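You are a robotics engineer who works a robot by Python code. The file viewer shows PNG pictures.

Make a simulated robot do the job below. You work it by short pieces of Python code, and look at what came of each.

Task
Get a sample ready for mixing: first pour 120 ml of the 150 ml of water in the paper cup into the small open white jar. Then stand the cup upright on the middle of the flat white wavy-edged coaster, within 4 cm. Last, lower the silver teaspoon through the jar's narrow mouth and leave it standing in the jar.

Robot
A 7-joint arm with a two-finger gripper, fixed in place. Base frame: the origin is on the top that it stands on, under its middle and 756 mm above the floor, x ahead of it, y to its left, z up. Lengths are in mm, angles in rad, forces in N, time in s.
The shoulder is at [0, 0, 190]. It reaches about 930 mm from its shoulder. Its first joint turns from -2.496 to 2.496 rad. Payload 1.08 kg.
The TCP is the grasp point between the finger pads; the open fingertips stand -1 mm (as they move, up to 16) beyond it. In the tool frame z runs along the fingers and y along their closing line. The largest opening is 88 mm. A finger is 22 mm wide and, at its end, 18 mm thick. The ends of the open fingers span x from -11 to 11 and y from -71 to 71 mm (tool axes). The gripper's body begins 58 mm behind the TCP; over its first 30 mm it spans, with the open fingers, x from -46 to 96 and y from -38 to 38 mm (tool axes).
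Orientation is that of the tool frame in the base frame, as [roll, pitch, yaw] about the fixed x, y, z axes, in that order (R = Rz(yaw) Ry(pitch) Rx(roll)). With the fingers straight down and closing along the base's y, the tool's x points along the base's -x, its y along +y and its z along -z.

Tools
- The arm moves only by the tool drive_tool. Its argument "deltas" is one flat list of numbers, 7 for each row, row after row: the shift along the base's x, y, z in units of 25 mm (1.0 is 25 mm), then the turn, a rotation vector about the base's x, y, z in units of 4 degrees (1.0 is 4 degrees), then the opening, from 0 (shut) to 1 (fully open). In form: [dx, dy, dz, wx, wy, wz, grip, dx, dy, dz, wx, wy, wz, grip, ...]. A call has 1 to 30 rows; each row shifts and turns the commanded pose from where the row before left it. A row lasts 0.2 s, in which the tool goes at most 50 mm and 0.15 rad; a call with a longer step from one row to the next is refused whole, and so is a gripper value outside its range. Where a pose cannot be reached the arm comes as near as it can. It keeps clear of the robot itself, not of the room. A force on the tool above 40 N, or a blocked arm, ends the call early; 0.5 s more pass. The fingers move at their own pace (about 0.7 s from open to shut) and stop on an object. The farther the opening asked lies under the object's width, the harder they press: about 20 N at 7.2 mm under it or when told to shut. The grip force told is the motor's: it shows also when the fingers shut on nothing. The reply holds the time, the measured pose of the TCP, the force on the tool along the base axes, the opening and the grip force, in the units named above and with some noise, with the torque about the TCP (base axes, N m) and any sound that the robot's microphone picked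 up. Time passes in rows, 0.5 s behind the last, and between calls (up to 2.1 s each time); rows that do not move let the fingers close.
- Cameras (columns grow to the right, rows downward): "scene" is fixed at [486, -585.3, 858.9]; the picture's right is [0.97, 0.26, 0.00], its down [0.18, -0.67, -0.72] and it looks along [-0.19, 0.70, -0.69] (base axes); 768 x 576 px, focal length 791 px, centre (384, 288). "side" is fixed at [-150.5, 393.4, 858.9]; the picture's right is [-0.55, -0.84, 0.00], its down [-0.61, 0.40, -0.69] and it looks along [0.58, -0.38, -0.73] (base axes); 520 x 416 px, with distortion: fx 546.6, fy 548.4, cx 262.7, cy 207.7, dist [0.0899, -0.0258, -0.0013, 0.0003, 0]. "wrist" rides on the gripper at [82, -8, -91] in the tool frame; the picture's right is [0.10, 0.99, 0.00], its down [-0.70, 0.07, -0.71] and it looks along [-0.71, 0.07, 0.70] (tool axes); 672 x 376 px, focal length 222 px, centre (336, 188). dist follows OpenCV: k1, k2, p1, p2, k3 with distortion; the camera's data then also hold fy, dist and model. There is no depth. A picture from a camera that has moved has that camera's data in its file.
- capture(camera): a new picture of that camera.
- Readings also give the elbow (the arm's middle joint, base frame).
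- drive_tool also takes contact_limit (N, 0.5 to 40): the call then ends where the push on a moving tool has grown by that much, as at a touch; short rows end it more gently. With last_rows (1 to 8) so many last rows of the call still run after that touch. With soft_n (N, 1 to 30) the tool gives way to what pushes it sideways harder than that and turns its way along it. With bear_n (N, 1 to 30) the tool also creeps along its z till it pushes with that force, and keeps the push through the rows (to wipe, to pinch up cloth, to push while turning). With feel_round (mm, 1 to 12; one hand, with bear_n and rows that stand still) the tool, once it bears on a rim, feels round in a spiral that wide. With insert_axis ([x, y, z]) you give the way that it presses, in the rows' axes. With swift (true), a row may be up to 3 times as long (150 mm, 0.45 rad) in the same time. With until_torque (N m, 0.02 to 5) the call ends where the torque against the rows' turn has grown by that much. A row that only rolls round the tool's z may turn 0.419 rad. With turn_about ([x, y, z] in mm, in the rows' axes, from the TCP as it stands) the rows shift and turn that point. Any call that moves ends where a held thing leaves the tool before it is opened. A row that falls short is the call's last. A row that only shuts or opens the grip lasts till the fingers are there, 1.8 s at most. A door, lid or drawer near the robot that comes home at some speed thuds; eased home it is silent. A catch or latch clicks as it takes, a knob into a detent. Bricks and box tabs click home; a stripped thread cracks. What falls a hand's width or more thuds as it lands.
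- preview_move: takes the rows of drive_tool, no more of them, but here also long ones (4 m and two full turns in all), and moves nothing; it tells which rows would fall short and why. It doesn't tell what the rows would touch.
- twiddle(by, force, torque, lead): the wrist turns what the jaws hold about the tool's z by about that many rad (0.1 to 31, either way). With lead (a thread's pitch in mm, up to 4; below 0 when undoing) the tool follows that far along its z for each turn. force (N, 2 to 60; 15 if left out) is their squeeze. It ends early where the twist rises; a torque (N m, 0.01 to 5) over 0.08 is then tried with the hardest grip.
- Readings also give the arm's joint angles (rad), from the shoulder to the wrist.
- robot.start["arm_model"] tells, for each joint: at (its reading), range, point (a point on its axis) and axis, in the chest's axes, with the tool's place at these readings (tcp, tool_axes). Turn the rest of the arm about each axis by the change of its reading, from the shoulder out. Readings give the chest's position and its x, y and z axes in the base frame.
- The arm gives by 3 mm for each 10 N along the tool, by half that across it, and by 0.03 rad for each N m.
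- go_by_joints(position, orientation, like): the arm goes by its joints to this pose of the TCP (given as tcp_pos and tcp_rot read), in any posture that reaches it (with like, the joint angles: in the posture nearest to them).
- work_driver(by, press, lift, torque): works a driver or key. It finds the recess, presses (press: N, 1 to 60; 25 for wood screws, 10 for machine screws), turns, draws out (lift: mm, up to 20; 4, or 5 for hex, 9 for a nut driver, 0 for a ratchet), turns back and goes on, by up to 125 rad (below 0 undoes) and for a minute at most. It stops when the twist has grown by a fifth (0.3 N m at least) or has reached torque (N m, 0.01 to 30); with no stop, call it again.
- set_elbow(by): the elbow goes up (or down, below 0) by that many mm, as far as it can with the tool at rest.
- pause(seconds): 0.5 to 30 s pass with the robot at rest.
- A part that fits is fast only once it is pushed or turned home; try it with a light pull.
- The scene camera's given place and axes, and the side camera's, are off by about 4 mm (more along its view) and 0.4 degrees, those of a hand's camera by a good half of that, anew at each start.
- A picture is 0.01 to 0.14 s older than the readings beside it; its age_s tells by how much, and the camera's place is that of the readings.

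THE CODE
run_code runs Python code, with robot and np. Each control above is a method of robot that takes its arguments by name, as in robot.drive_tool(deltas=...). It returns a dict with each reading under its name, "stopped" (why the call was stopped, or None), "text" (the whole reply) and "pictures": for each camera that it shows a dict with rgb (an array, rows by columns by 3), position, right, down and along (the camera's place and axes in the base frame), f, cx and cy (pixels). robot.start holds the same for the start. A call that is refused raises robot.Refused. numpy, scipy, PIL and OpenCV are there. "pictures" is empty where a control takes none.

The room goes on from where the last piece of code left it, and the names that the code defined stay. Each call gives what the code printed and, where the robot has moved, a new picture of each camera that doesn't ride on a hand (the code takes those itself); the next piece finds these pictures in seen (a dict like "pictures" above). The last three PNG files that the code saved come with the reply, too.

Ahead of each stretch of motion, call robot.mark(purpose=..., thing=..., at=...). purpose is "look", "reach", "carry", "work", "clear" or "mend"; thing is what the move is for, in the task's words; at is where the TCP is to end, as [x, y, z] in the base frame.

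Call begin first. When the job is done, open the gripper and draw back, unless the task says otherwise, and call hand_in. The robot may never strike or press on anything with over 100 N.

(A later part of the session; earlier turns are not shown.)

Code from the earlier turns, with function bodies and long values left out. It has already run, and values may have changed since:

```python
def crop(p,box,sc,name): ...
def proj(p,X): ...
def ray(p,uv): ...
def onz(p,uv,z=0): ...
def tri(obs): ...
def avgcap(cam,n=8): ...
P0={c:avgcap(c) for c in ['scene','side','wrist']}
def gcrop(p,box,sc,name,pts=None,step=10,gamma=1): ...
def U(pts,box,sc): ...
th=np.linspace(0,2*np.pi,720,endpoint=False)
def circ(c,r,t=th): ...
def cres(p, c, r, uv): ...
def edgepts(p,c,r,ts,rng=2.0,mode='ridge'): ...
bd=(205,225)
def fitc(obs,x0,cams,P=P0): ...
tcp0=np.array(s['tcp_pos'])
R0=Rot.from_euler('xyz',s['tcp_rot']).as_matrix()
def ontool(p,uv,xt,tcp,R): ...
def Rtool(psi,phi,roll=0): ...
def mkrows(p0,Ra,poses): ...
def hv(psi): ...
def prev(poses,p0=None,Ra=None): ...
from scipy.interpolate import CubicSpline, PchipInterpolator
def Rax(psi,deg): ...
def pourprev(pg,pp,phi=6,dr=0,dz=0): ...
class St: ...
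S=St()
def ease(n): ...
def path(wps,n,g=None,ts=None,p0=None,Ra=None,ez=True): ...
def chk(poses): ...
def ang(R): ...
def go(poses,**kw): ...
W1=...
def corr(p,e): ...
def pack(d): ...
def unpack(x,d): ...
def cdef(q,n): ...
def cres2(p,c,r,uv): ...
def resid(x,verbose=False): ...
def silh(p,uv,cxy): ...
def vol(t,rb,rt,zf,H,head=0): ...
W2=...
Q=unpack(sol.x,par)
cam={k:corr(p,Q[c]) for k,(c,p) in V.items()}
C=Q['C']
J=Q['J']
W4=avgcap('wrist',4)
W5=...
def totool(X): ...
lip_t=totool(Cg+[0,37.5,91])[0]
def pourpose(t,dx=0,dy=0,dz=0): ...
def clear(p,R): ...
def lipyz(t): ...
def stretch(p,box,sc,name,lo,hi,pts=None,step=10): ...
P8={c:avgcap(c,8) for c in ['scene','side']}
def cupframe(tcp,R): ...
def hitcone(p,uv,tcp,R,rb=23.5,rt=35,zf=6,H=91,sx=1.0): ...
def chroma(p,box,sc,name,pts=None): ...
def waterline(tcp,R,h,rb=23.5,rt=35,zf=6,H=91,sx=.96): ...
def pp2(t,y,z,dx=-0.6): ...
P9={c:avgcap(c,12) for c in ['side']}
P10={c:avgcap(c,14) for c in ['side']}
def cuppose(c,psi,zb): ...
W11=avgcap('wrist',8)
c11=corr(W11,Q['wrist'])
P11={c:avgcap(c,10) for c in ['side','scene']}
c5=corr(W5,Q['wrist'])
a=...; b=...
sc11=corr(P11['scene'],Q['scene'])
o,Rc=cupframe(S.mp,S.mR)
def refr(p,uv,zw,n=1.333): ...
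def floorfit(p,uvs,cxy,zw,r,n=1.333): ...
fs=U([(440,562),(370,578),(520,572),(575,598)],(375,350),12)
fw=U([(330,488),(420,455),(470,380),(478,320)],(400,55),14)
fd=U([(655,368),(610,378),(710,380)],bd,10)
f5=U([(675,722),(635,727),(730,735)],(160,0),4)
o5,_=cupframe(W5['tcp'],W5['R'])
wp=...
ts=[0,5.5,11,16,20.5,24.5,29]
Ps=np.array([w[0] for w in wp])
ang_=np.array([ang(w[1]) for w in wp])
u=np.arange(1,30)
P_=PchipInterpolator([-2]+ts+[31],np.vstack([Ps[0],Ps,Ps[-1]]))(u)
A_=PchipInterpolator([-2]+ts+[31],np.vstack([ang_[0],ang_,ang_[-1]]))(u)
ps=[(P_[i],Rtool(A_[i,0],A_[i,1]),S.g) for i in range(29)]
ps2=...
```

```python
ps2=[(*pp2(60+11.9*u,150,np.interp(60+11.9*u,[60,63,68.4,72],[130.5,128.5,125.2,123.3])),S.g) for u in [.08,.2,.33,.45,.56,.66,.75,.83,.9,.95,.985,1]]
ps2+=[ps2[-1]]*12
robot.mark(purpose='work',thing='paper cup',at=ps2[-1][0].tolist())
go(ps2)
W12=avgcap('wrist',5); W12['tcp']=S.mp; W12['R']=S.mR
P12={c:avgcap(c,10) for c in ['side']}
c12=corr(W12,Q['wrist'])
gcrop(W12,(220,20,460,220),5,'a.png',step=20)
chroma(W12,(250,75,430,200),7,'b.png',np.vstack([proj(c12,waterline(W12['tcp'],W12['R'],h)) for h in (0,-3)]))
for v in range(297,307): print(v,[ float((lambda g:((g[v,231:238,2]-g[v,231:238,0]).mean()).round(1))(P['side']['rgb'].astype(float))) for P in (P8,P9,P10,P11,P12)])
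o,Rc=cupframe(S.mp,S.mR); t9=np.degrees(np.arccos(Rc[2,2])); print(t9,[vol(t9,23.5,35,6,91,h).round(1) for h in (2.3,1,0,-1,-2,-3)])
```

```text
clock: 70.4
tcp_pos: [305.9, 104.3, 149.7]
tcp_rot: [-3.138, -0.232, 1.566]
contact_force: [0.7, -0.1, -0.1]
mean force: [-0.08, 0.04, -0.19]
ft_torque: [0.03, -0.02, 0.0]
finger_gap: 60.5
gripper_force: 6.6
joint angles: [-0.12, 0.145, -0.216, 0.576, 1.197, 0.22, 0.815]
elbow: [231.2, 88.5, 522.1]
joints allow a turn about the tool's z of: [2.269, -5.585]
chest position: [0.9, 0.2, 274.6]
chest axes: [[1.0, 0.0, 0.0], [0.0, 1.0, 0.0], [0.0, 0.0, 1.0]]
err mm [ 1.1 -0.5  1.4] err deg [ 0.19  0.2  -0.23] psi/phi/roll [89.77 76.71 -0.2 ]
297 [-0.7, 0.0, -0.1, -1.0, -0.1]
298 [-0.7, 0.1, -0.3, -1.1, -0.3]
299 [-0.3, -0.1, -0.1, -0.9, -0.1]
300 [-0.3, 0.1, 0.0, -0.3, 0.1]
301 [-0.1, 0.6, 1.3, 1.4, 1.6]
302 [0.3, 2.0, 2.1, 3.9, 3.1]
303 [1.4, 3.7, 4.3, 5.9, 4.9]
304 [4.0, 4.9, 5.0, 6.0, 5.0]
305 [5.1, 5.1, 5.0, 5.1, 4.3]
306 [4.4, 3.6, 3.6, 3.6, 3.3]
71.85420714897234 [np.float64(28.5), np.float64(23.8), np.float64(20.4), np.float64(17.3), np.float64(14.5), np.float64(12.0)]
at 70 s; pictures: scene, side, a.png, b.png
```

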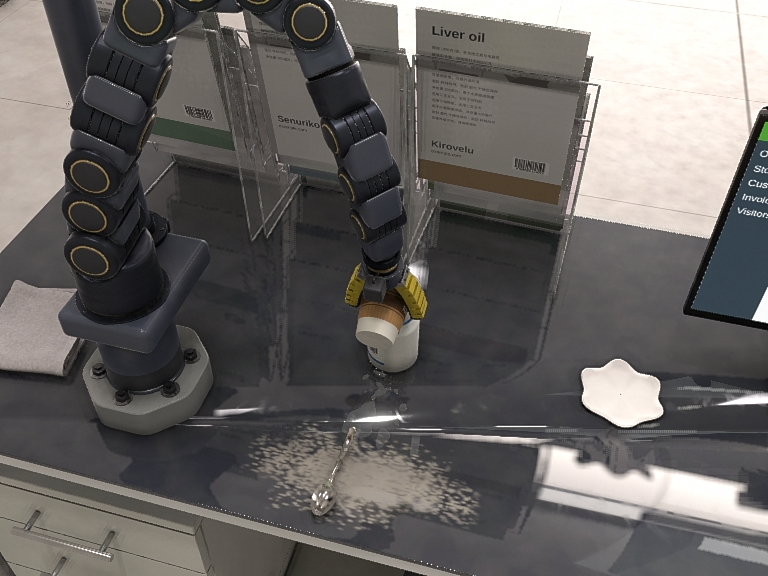

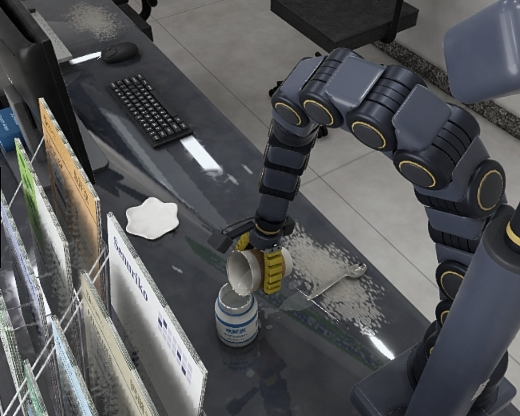

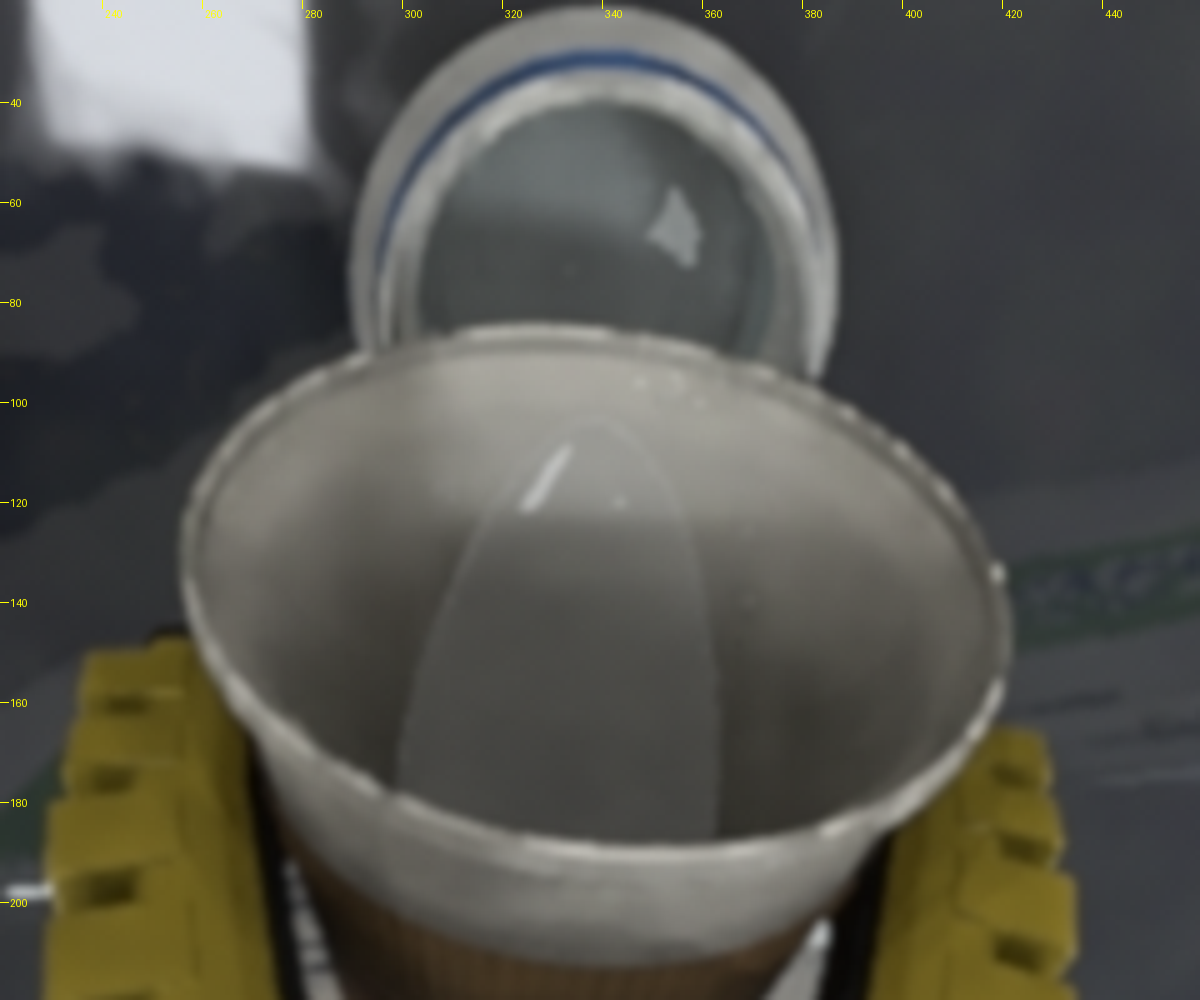

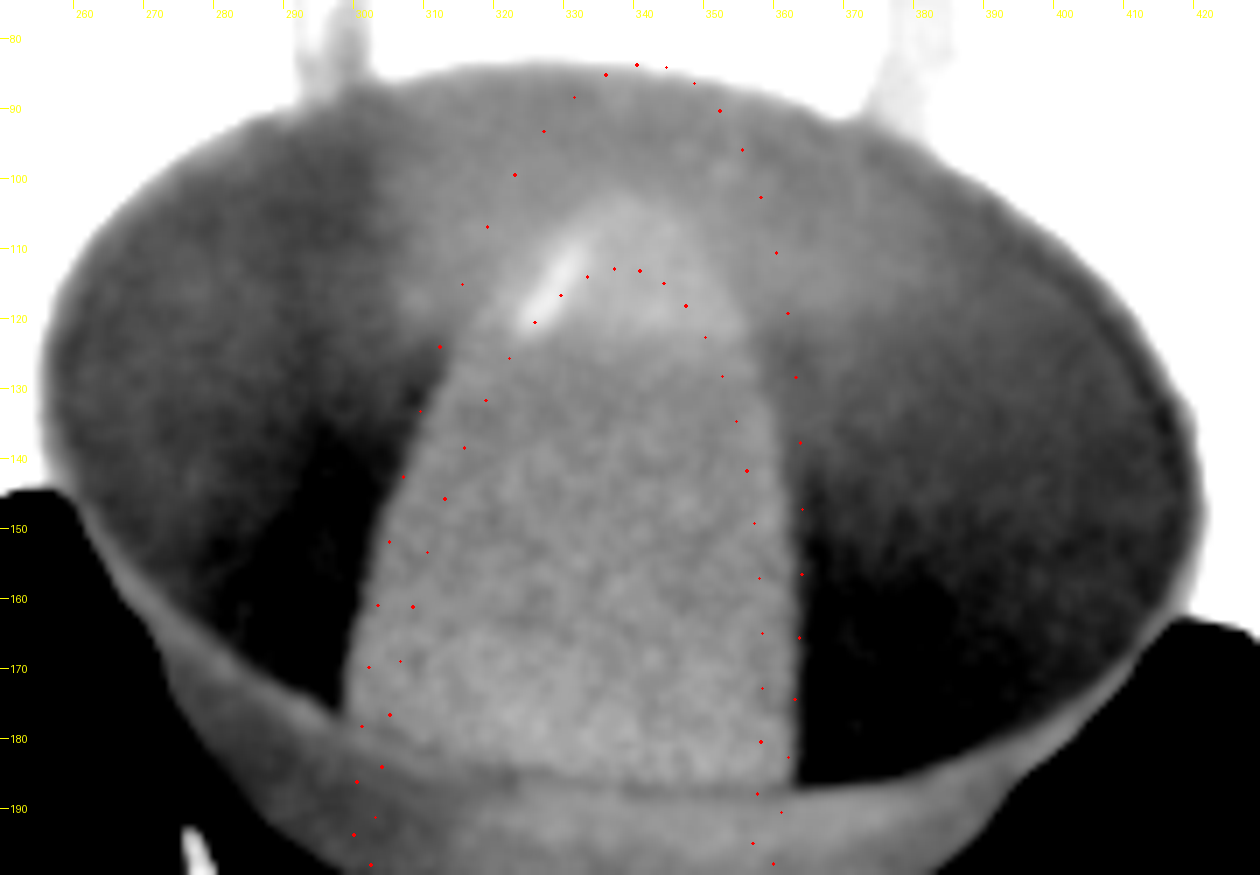

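```python
pa,Ra=cuppose([629.2,157.8],28,11)
ps1=[(*pp2(71.9-u*21.9,150-9*u,123.3+11.3*u),S.g) for u in [0.08,0.27,0.5,0.75,1.0]]
wp=[pp2(30,130,146),(np.array([350,68,135.]),Rtool(80,15)),(np.array([450,90,122.]),Rtool(55,5)),(np.array([590,143,96.]),Rtool(32,4.85)),(pa,Ra)]
Ps=np.array([ps1[-1][0]]+[w[0] for w in wp]); ts=[0,4.3,8.6,13.4,19,25]
ang_=np.array([ang(R) for R in [ps1[-1][1]]+[w[1] for w in wp]]); u=np.arange(1,26)
P_=PchipInterpolator(ts+[27],np.vstack([Ps,Ps[-1]]))(u); A_=PchipInterpolator(ts+[27],np.vstack([ang_,ang_[-1]]))(u)
ps=ps1+[(P_[i],Rtool(A_[i,0],A_[i,1]),S.g) for i in range(25)]
print([float(round(clear(p,R),1)) for p,R,g in ps]); print(P_[-8:].round())
pd,Rd=cuppose([629.2,157.8],28,-1)
if chk(ps):
    robot.mark(purpose='carry',thing='paper cup',at=(pd+[0,0,5]).tolist())
    go(ps)
    print('base',cupframe(S.mp,S.mR)[0])
    W13=avgcap('wrist',6); W13['tcp']=S.mp; W13['R']=S.mR
    stretch(W13,(290,165,370,205),16,'c.png',60,190)
    go(path([(pd,Rd)],10,ez=False),contact_limit=2.5)
    print('base',cupframe(S.mp,S.mR)[0])
    Wd=robot.capture(camera='wrist')['pictures']['wrist']; gcrop(Wd,(160,40,500,330),4,'a.png',step=20,gamma=.7)
    gcrop(robot.capture(camera='scene')['pictures']['scene'],(540,290,700,440),7,'b.png',gamma=.8)
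```

```text
[8.1, 8.1, 8.3, 8.7, 9.2, 9.1, 9.6, 10.7, 12.4, 14.9, 18.6, 23.8, 30.1, 36.0, 42.3, 52.5, 67.0, 84.4, 103.8, 127.8, 154.4, 180.5, 202.6, 216.4, 225.1, 233.0, 239.9, 245.4, 249.0, 250.4]
[[575. 137. 101.]
 [590. 143.  96.]
 [600. 147.  91.]
 [609. 151.  84.]
 [617. 154.  78.]
 [623. 156.  72.]
 [627. 158.  68.]
 [628. 159.  67.]]
rows 30 max mm 32.3 max deg 6.2
every row is in reach
clock: 76.9
tcp_pos: [628.1, 156.5, 67.7]
tcp_rot: [-3.124, -1.487, 0.475]
contact_force: [0.8, -0.7, -0.9]
ft_torque: [0.02, -0.02, -0.01]
finger_gap: 60.5
gripper_force: 6.6
joint angles: [-0.66, 0.541, 0.412, 0.281, 2.424, 0.396, 0.297]
elbow: [351.0, 62.5, 249.9]
joints allow a turn about the tool's z of: [2.793, -3.665]
chest position: [0.9, 0.2, 274.6]
chest axes: [[1.0, 0.0, 0.0], [0.0, 1.0, 0.0], [0.0, 0.0, 1.0]]
err mm [-0.4 -2.2  1. ] err deg [ 0.1  -0.    0.22] psi/phi/roll [28.22  4.8  -0.08]
base [628.80920195 155.72561393  11.99433091]
clock: 79.1
tcp_pos: [629.2, 158.1, 59.1]
tcp_rot: [-3.126, -1.486, 0.477]
contact_force: [0.0, 0.5, 0.4]
ft_torque: [0.01, 0.0, -0.03]
finger_gap: 60.1
gripper_force: 6.3
joint angles: [-0.658, 0.553, 0.4, 0.274, 2.45, 0.398, 0.312]
elbow: [350.6, 61.9, 239.6]
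joints allow a turn about the tool's z of: [2.793, -3.665]
chest position: [0.9, 0.2, 274.6]
chest axes: [[1.0, 0.0, 0.0], [0.0, 1.0, 0.0], [0.0, 0.0, 1.0]]
stopped in row 9: the force on the tool changed by as much as was asked; the commanded pose now lies on the row's line, as far along as the tool got
err mm [ 0.7 -0.6  4.4] err deg [0.06 0.04 0.22] psi/phi/roll [28.22  4.86 -0.08]
STOPPED stopped in row 9: the force on the tool changed by as much as was asked; the commanded pose now lies on the row's line, as far along as the tool got
base [629.86399279 157.29175525   3.39425466]
at 80 s; pictures: scene, side, c.png, a.png, b.png
```

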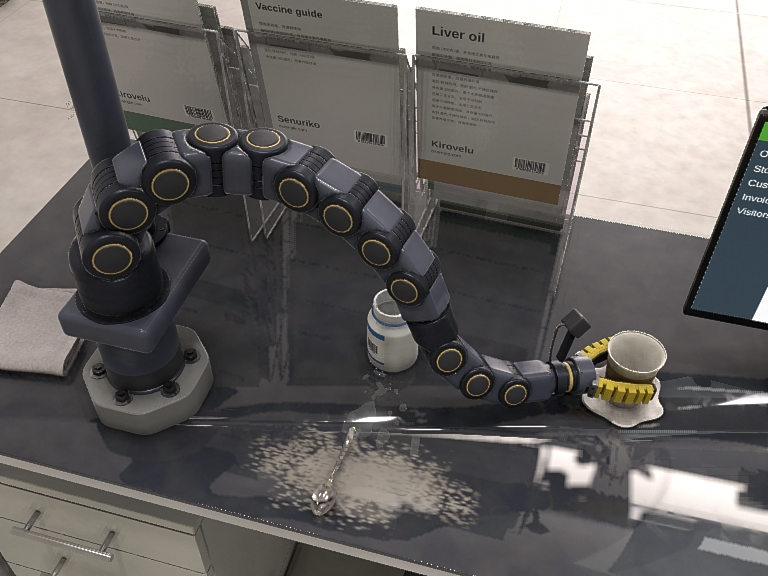

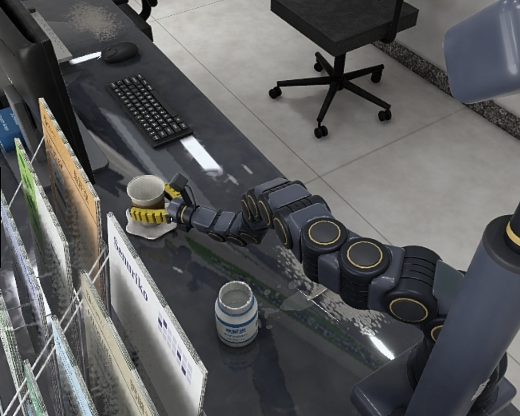

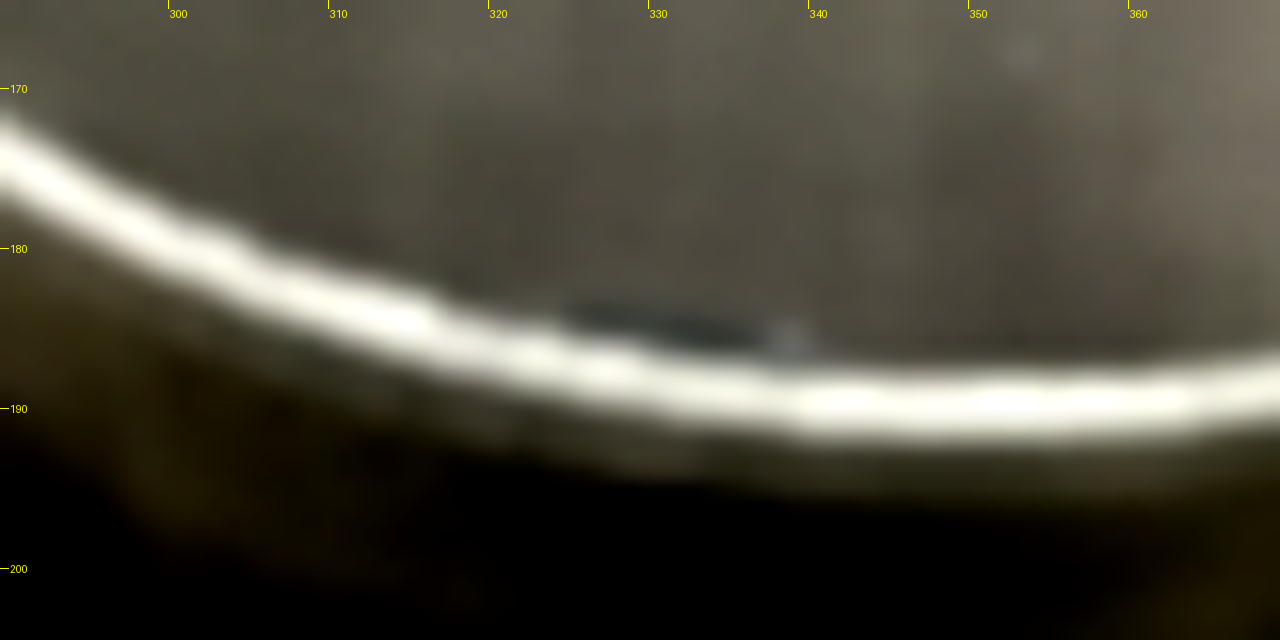

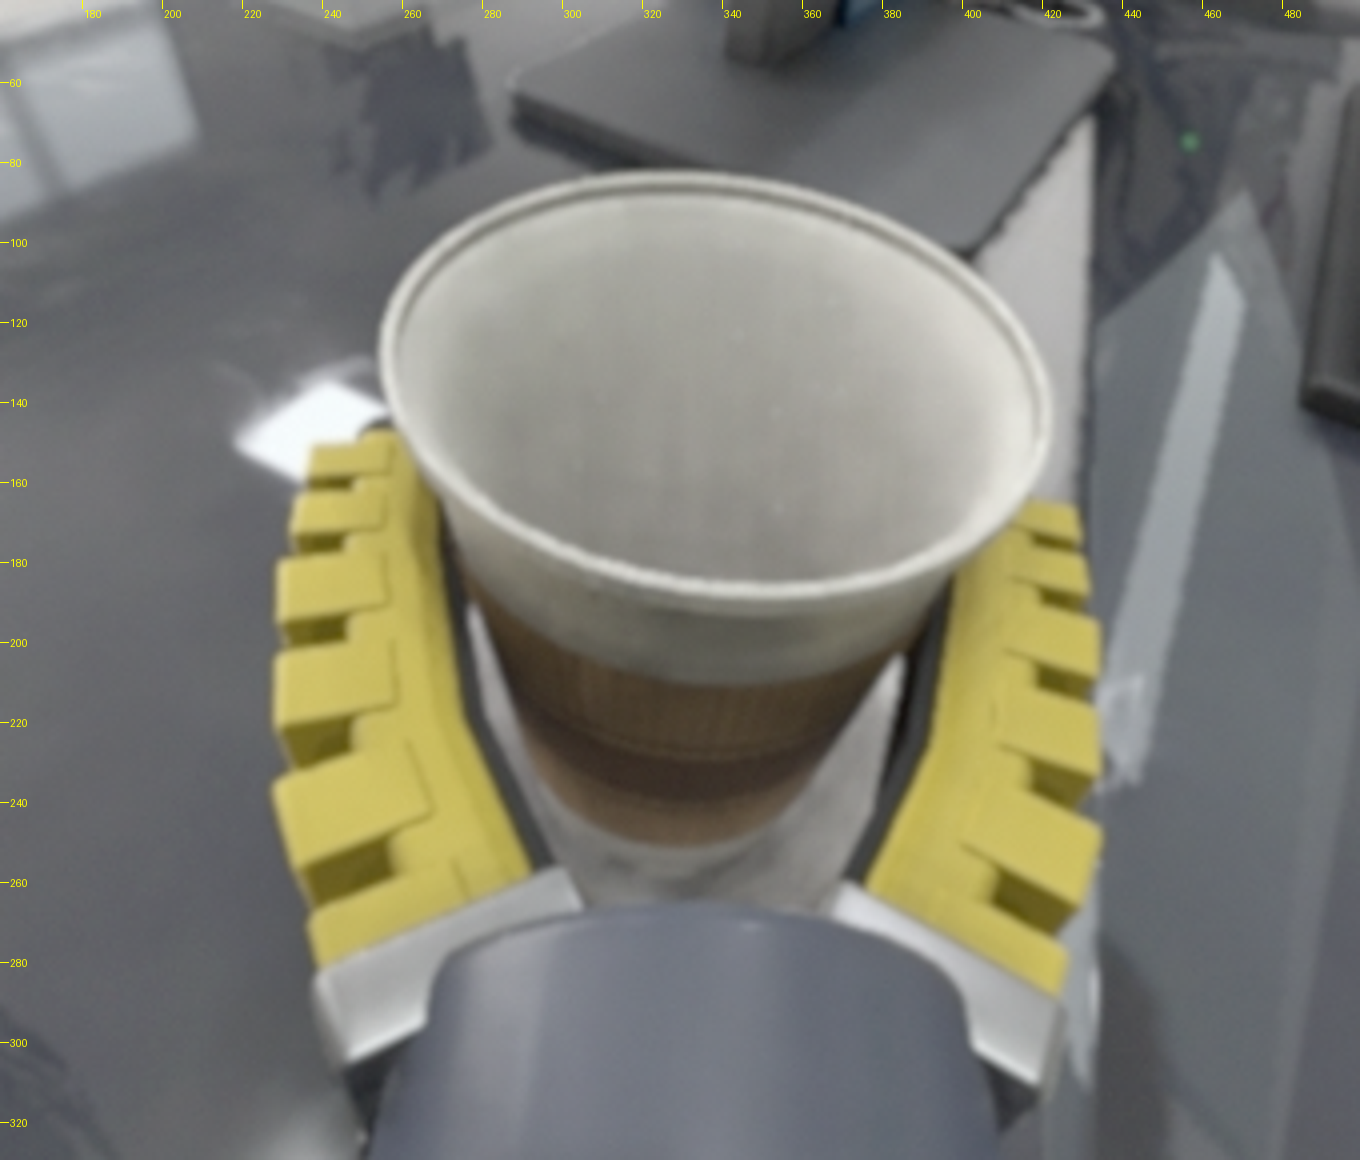

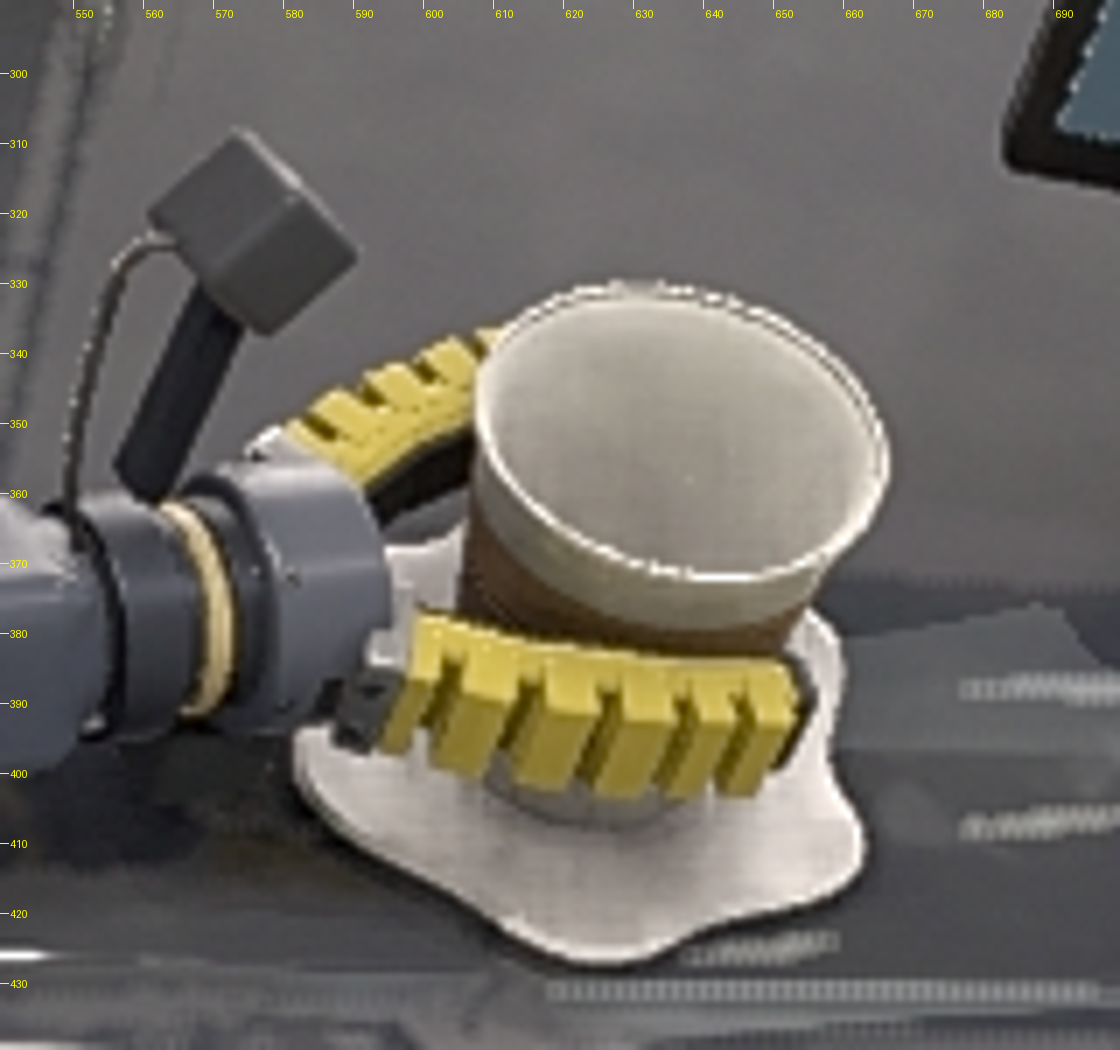

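```python
def ontooly(p,uv,yt,tcp,R):
    o=R.T@(p['position']-tcp); d=R.T@ray(p,uv); return o+d*(yt-o[1])/d[1]
# camera cube corners in first scene picture (near face is at tool y about -22)
for uv in U([(66,412),(162,495),(232,422),(135,345),(140,295)],(120,60),4): print('cube',ontooly(cam['sc'],uv,-20,tcp0,R0).round())
for uv in U([(167,130),(267,43),(383,170),(290,250),(140,185)],(540,290),7): print('cube11',ontooly(sc11,uv,5,W11['tcp'],W11['R']).round(),ontooly(sc11,uv,-20,W11['tcp'],W11['R']).round())
for uv in U([(765,530),(768,640),(880,660),(912,560),(910,490)],(120,60),4): print('box',ontooly(cam['sc'],uv,-11,tcp0,R0).round())
print('tip',tri([(cam['sc'],(316.8,515)),(cam['sd'],(365.8,265.3)),(cam['w1'],(219.5,324))]))
print('neck',tri([(cam['sc'],(330,480)),(cam['sd'],(345,274.7)),(cam['w0'],(374,27.5))]))
print('end',Q['spe'])
gcrop(W1,(195,175,285,335),7,'a.png',gamma=.8)
gcrop(W2,(100,220,240,376),7,'b.png',gamma=.8)
gcrop(W4,(100,240,240,376),7,'c.png',gamma=.8)
```

```text
cube [ 104.  -20. -104.]
cube [ 88. -20. -88.]
cube [  71.  -20. -108.]
cube [  87.  -20. -121.]
cube [  83.  -20. -132.]
cube11 [ 112.    5. -132.] [  86.  -20. -114.]
cube11 [ 131.    5. -119.] [ 105.  -20. -100.]
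cube11 [ 96.   5. -87.] [ 69. -20. -68.]
cube11 [  79.    5. -100.] [ 50. -20. -81.]
cube11 [ 100.    5. -134.] [  72.  -20. -116.]
box [-26. -11. -97.]
box [-25. -11. -72.]
box [-46. -11. -72.]
box [-53. -11. -96.]
box [ -53.  -11. -111.]
tip (array([ 285.85557572, -132.58729013,    9.29211049]), [array([0.2, 0.2]), array([-0.7, -0. ]), array([-2.1,  1.3])])
neck (array([287.33758113, -84.52658414,  12.79655385]), [array([0.3, 0.3]), array([0.4, 0. ]), array([0.4, 0.2])])
end [289.40732748   5.49416555   4.38016694]
at 80 s; pictures: a.png, b.png, c.png
```

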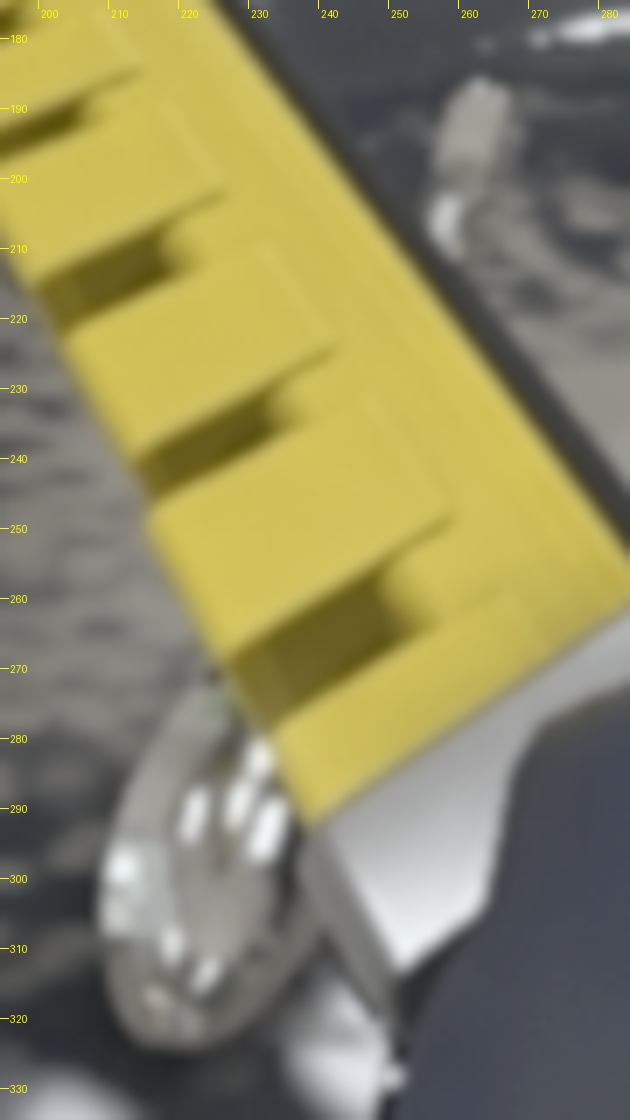

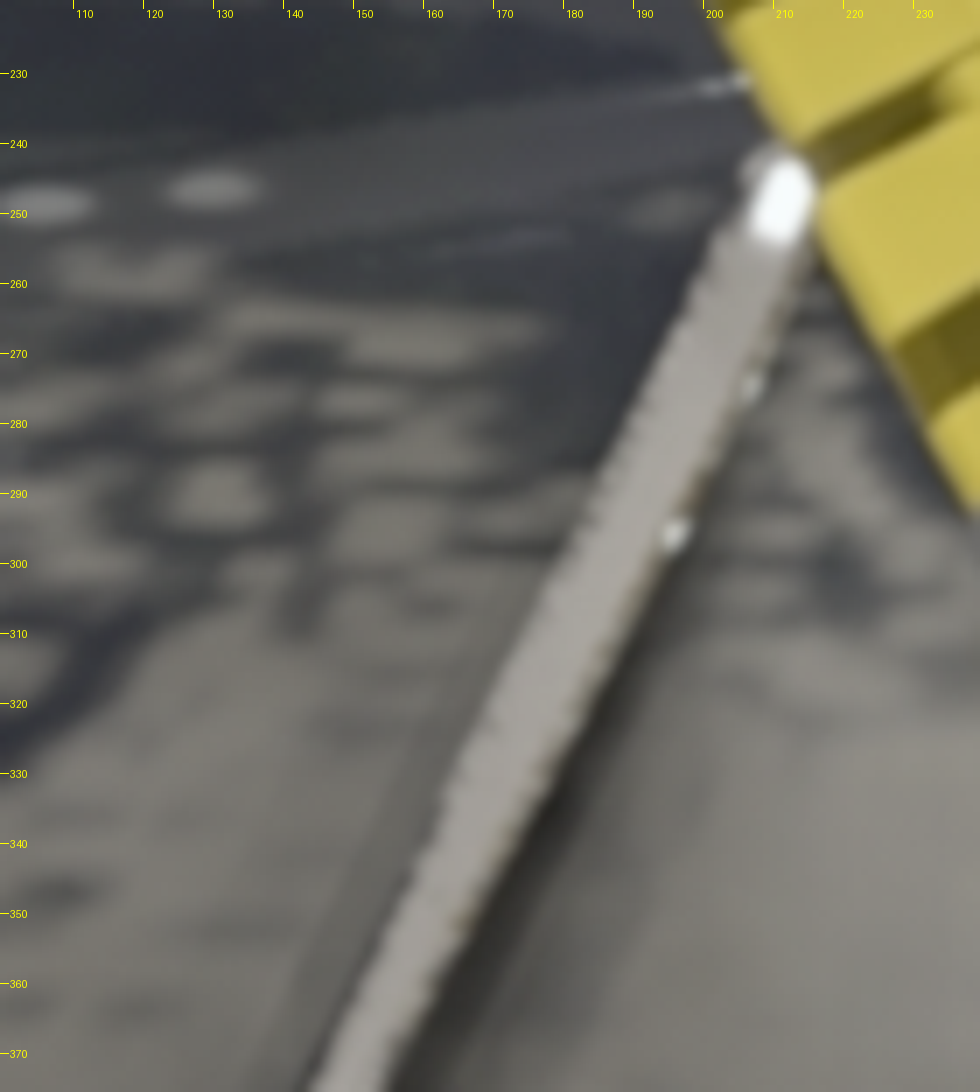

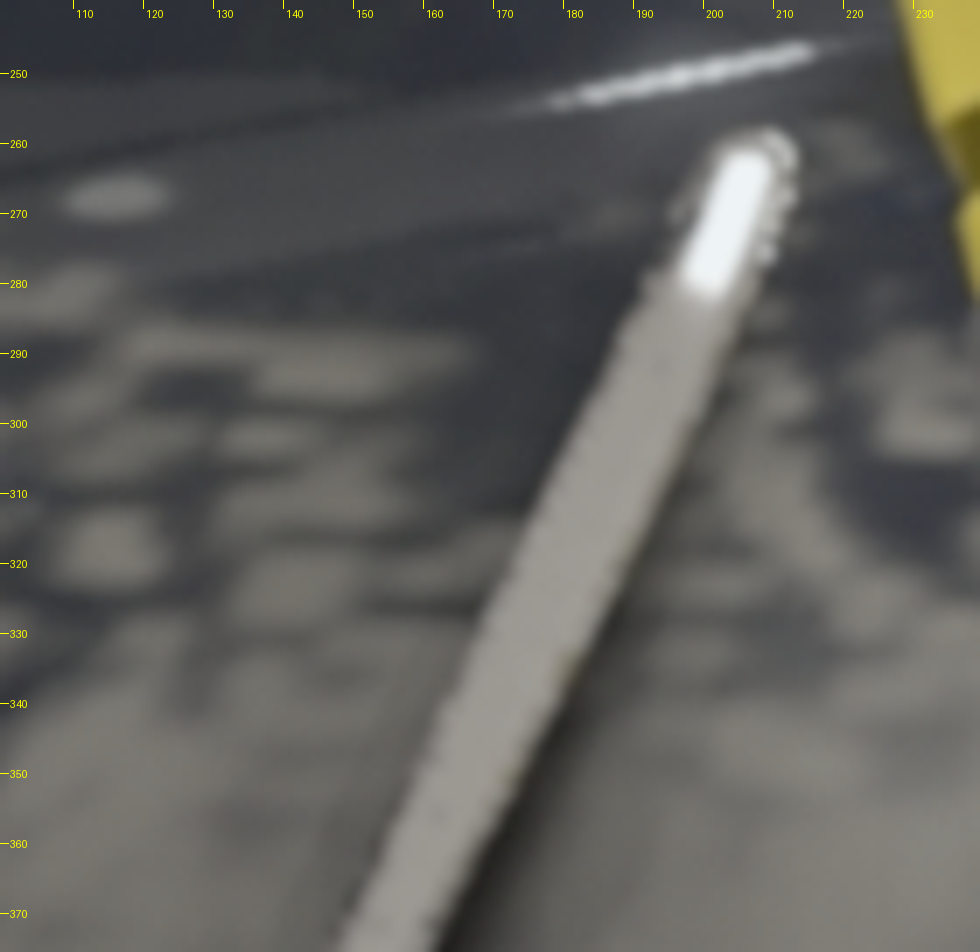

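```python
def spl(wp,ts,gs=None):
    Ps=np.array([w[0] for w in wp],float); A=np.array([w[1] for w in wp],float); n=int(ts[-1]); u=np.arange(1,n+1); T=[-2]+list(ts)+[n+2]
    P_=PchipInterpolator(T,np.vstack([Ps[0],Ps,Ps[-1]]))(u); A_=PchipInterpolator(T,np.vstack([A[0],A,A[-1]]))(u)
    G_=np.full(n,S.g) if gs is None else np.interp(u,ts,gs)
    return [(P_[i],Rtool(A_[i,0],A_[i,1]),float(G_[i])) for i in range(n)]
psiS=88.8
H=np.array([288.8,-17.5,58.])
p0=S.p.copy(); a0=ang(S.R)[:2]
wp=[(p0,a0),(p0-58*hv(28)+[0,0,16],(29,7)),([470,65,135],(52,33)),([345,-8,125],(82,74)),(H,(psiS,90))]
ps=[(p0,S.R,0.93)]+spl(wp,[0,5,12,20,28],[.93,.93,.93,.4,26/88])
ps+=[ps[-1]]
print(np.array([p for p,R,g in ps]).round()[:9])
ok=chk(ps)
print(prev(ps[2::3]+[(H,Rtool(psiS,90),1),(H-[0,0,45],Rtool(psiS,90),1),([292,-5,120],Rtool(90,75),1),([300,60,220],Rtool(90,35),1),([307,138,250],Rtool(90,2),1),([307,138,122],Rtool(90,2),1),([307,60,170],Rtool(90,10),1)],S.p,S.R)['text'])
```

```text
[[629. 158.  59.]
 [626. 156.  60.]
 [617. 152.  63.]
 [605. 145.  66.]
 [591. 138.  71.]
 [578. 131.  75.]
 [565. 123.  82.]
 [550. 115.  92.]
 [535. 105. 103.]]
rows 30 max mm 22.4 max deg 7.4
every row is in reach
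every row is in reach
at 80 s; pictures: scene, side
```

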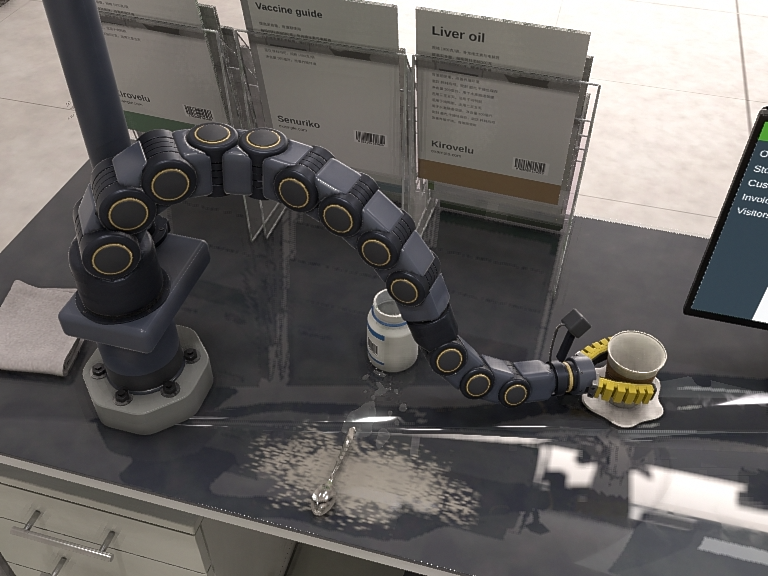

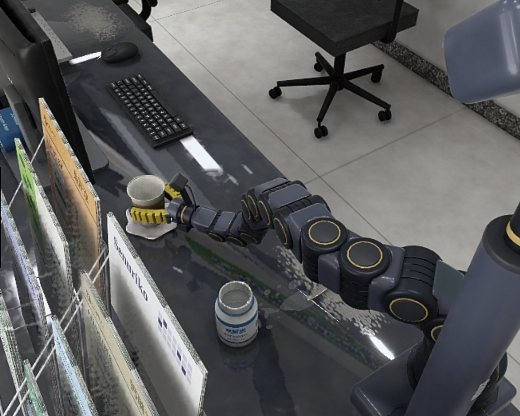

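```python
pb=p0-62*hv(28)+[0,0,18]
ps=[(p0,S.R,0.93)]+path([(pb,Rtool(29,7))],5,g=0.93)
robot.mark(purpose='clear',thing='paper cup',at=pb.tolist())
go(ps)
ps=spl([(S.p,(29,7)),([470,65,135],(52,33)),([345,-8,125],(82,74)),(H,(psiS,90))],[0,8,16,24],[.93,.8,.4,26/88])
ps+=[ps[-1]]*2
if chk(ps):
    robot.mark(purpose='reach',thing='silver teaspoon',at=H.tolist())
    go(ps)
    W14=avgcap('wrist',6); W14['tcp']=S.mp; W14['R']=S.mR
    c14=corr(W14,Q['wrist'])
    sp=np.array([[289.4,5.5,4.4],[287.3,-84.5,12.8]])
    gcrop(W14,(220,40,460,300),5,'a.png',step=20,gamma=.8,pts=proj(c14,sp[0]+np.outer(np.linspace(0,1,10),sp[1]-sp[0])))
    P14={c:avgcap(c,6) for c in ['side','scene']}
    gcrop(P14['scene'],(280,330,420,530),6,'b.png',gamma=.8)
    gcrop(P14['side'],(260,220,380,330),9,'c.png',gamma=.8)
```

```text
clock: 81.8
tcp_pos: [575.1, 127.5, 78.7]
tcp_rot: [3.133, -1.454, 0.51]
contact_force: [-0.6, -0.1, 0.2]
ft_torque: [0.01, -0.01, -0.03]
finger_gap: 82.5
gripper_force: 0.6
joint angles: [-0.564, 0.469, 0.515, 0.379, 2.166, 0.421, 0.033]
elbow: [333.3, 2.5, 279.9]
joints allow a turn about the tool's z of: [2.967, -3.142]
chest position: [0.9, 0.2, 274.6]
chest axes: [[1.0, 0.0, 0.0], [0.0, 1.0, 0.0], [0.0, 0.0, 1.0]]
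err mm [ 0.6 -1.5  1.6] err deg [ 0.1  -0.3  -0.27] psi/phi/roll [28.73  6.69  0.06]
rows 26 max mm 22.4 max deg 7.5
every row is in reach
clock: 87.3
tcp_pos: [288.1, -18.3, 59.9]
tcp_rot: [3.135, -0.006, 1.55]
contact_force: [0.7, 0.2, 0.2]
mean force: [-0.2, 0.12, 0.13]
ft_torque: [0.0, 0.01, 0.05]
finger_gap: 27.9
gripper_force: 3.1
joint angles: [0.065, 0.237, 0.01, 0.607, 1.152, -0.003, 0.363]
elbow: [283.6, -22.7, 456.7]
joints allow a turn about the tool's z of: [4.363, -6.283]
chest position: [0.9, 0.2, 274.6]
chest axes: [[1.0, 0.0, 0.0], [0.0, 1.0, 0.0], [0.0, 0.0, 1.0]]
err mm [-0.7 -0.8  1.9] err deg [ 0.34 -0.38  0.01] psi/phi/roll [88.81 89.66  0.38]
at 87 s; pictures: scene, side, a.png, b.png, c.png
```

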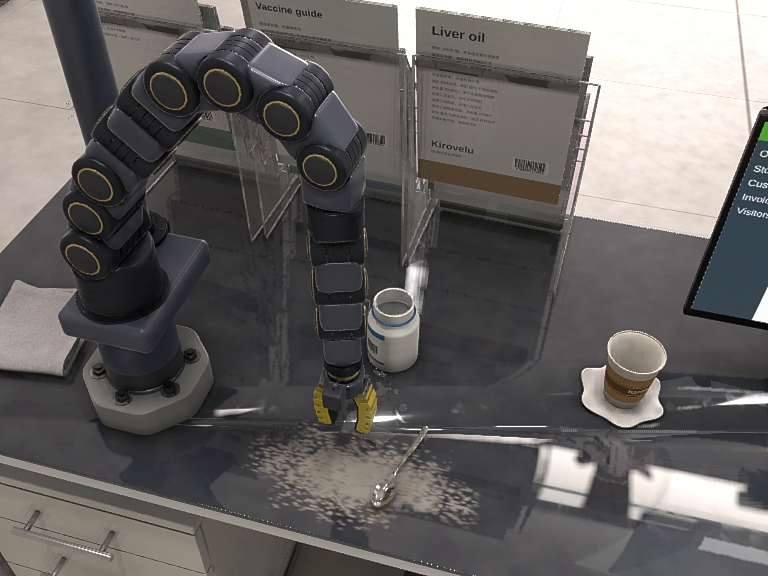

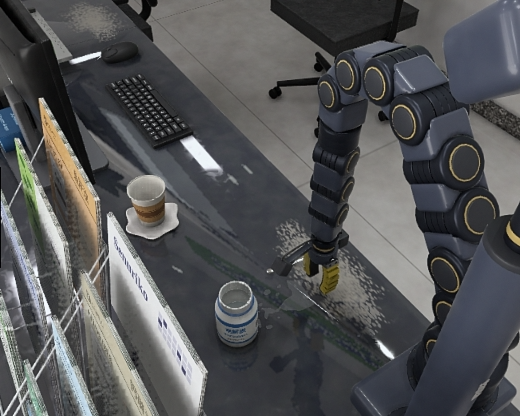

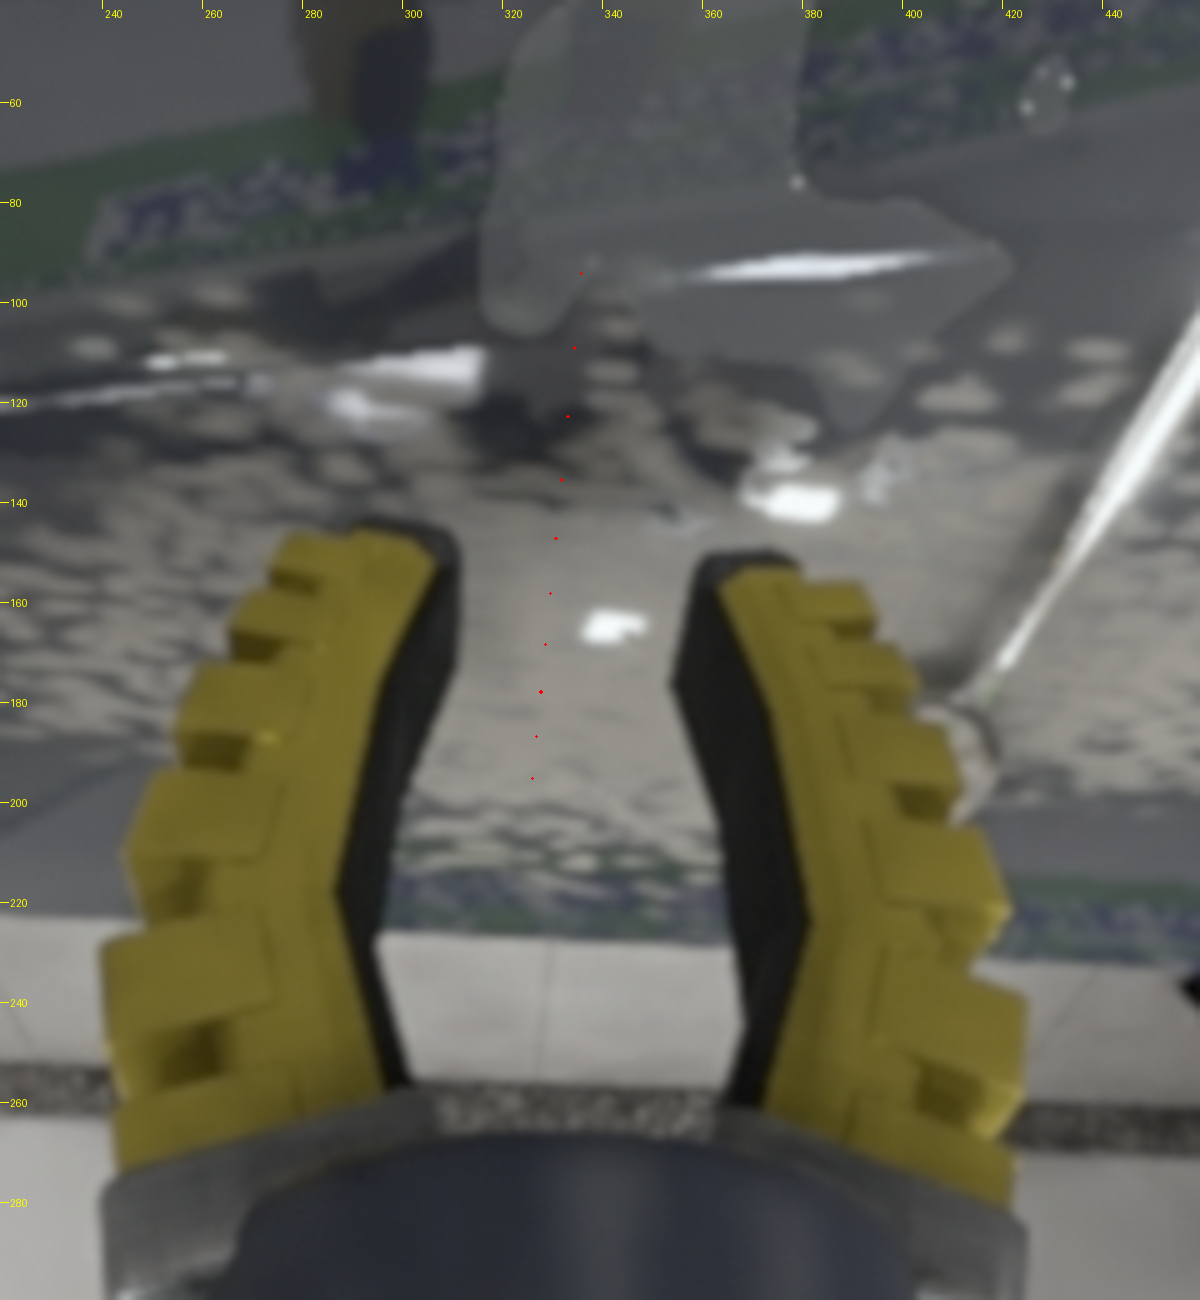

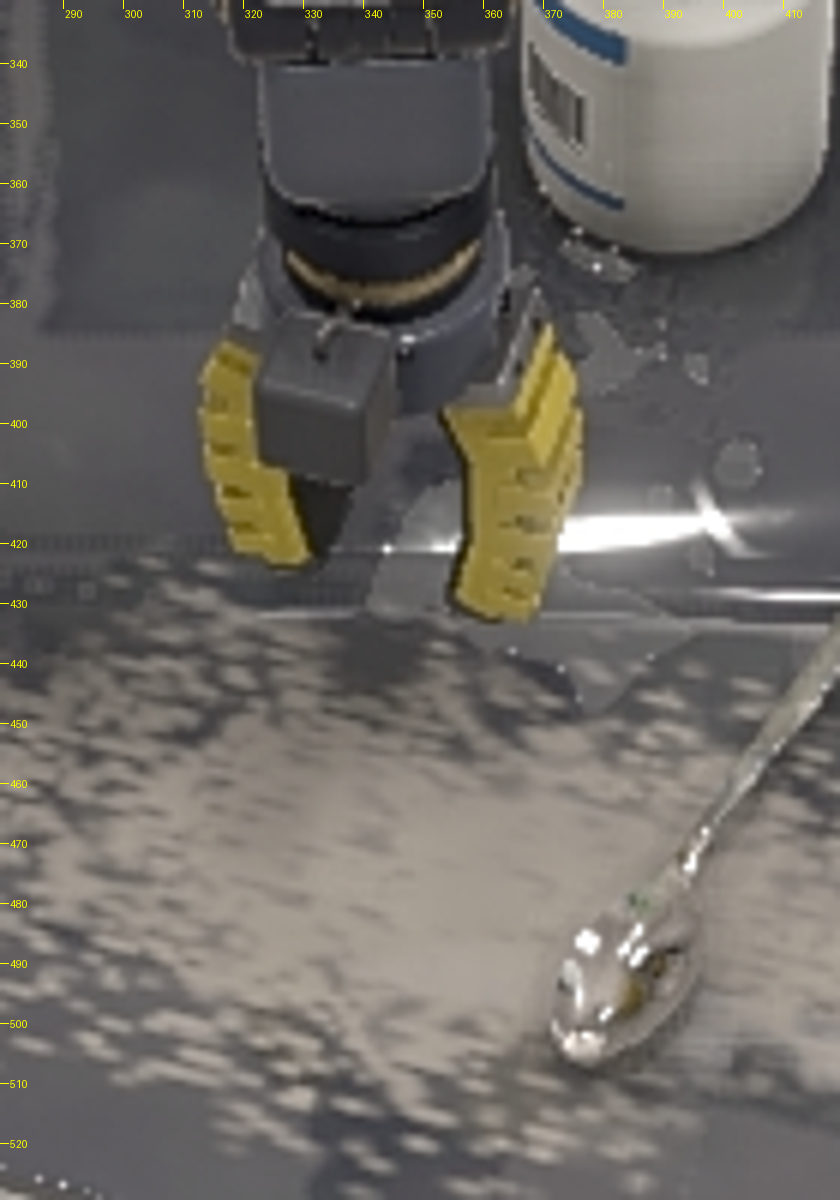

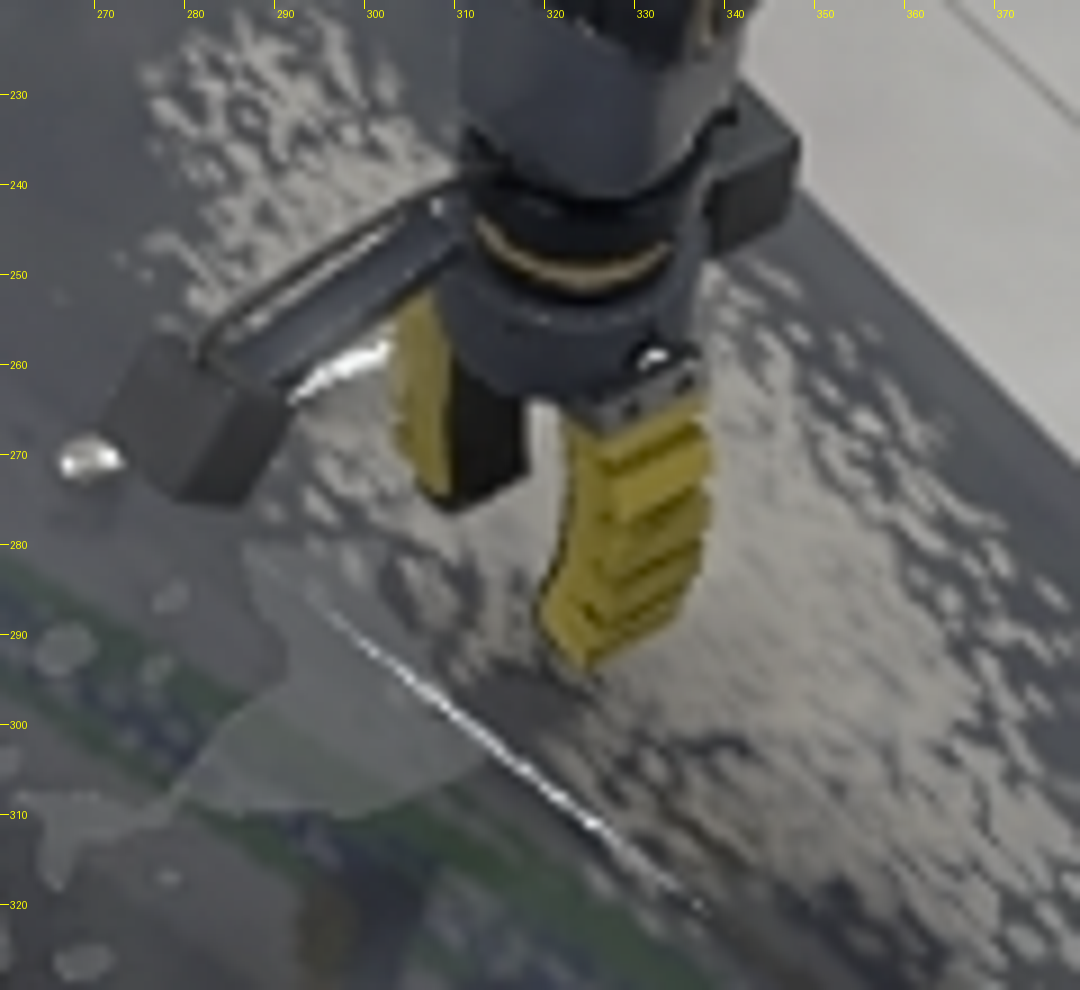

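```python
W14b=avgcap('wrist',6); W14b['tcp']=S.mp; W14b['R']=S.mR
P14b={c:avgcap(c,6) for c in ['side','scene']}
gcrop(W14b,(385,20,535,220),6,'a.png',step=10,gamma=.8)
gcrop(P14b['scene'],(360,415,445,520),11,'b.png',gamma=.8)
d=np.abs(P14b['scene']['rgb'].astype(int)-P14['scene']['rgb']).max(2); print(d[415:520,360:445].max())
gcrop(P14b['scene'],(0,0,768,576),2,'c.png',step=0)
```

```text
2
at 87 s; pictures: a.png, b.png, c.png
```

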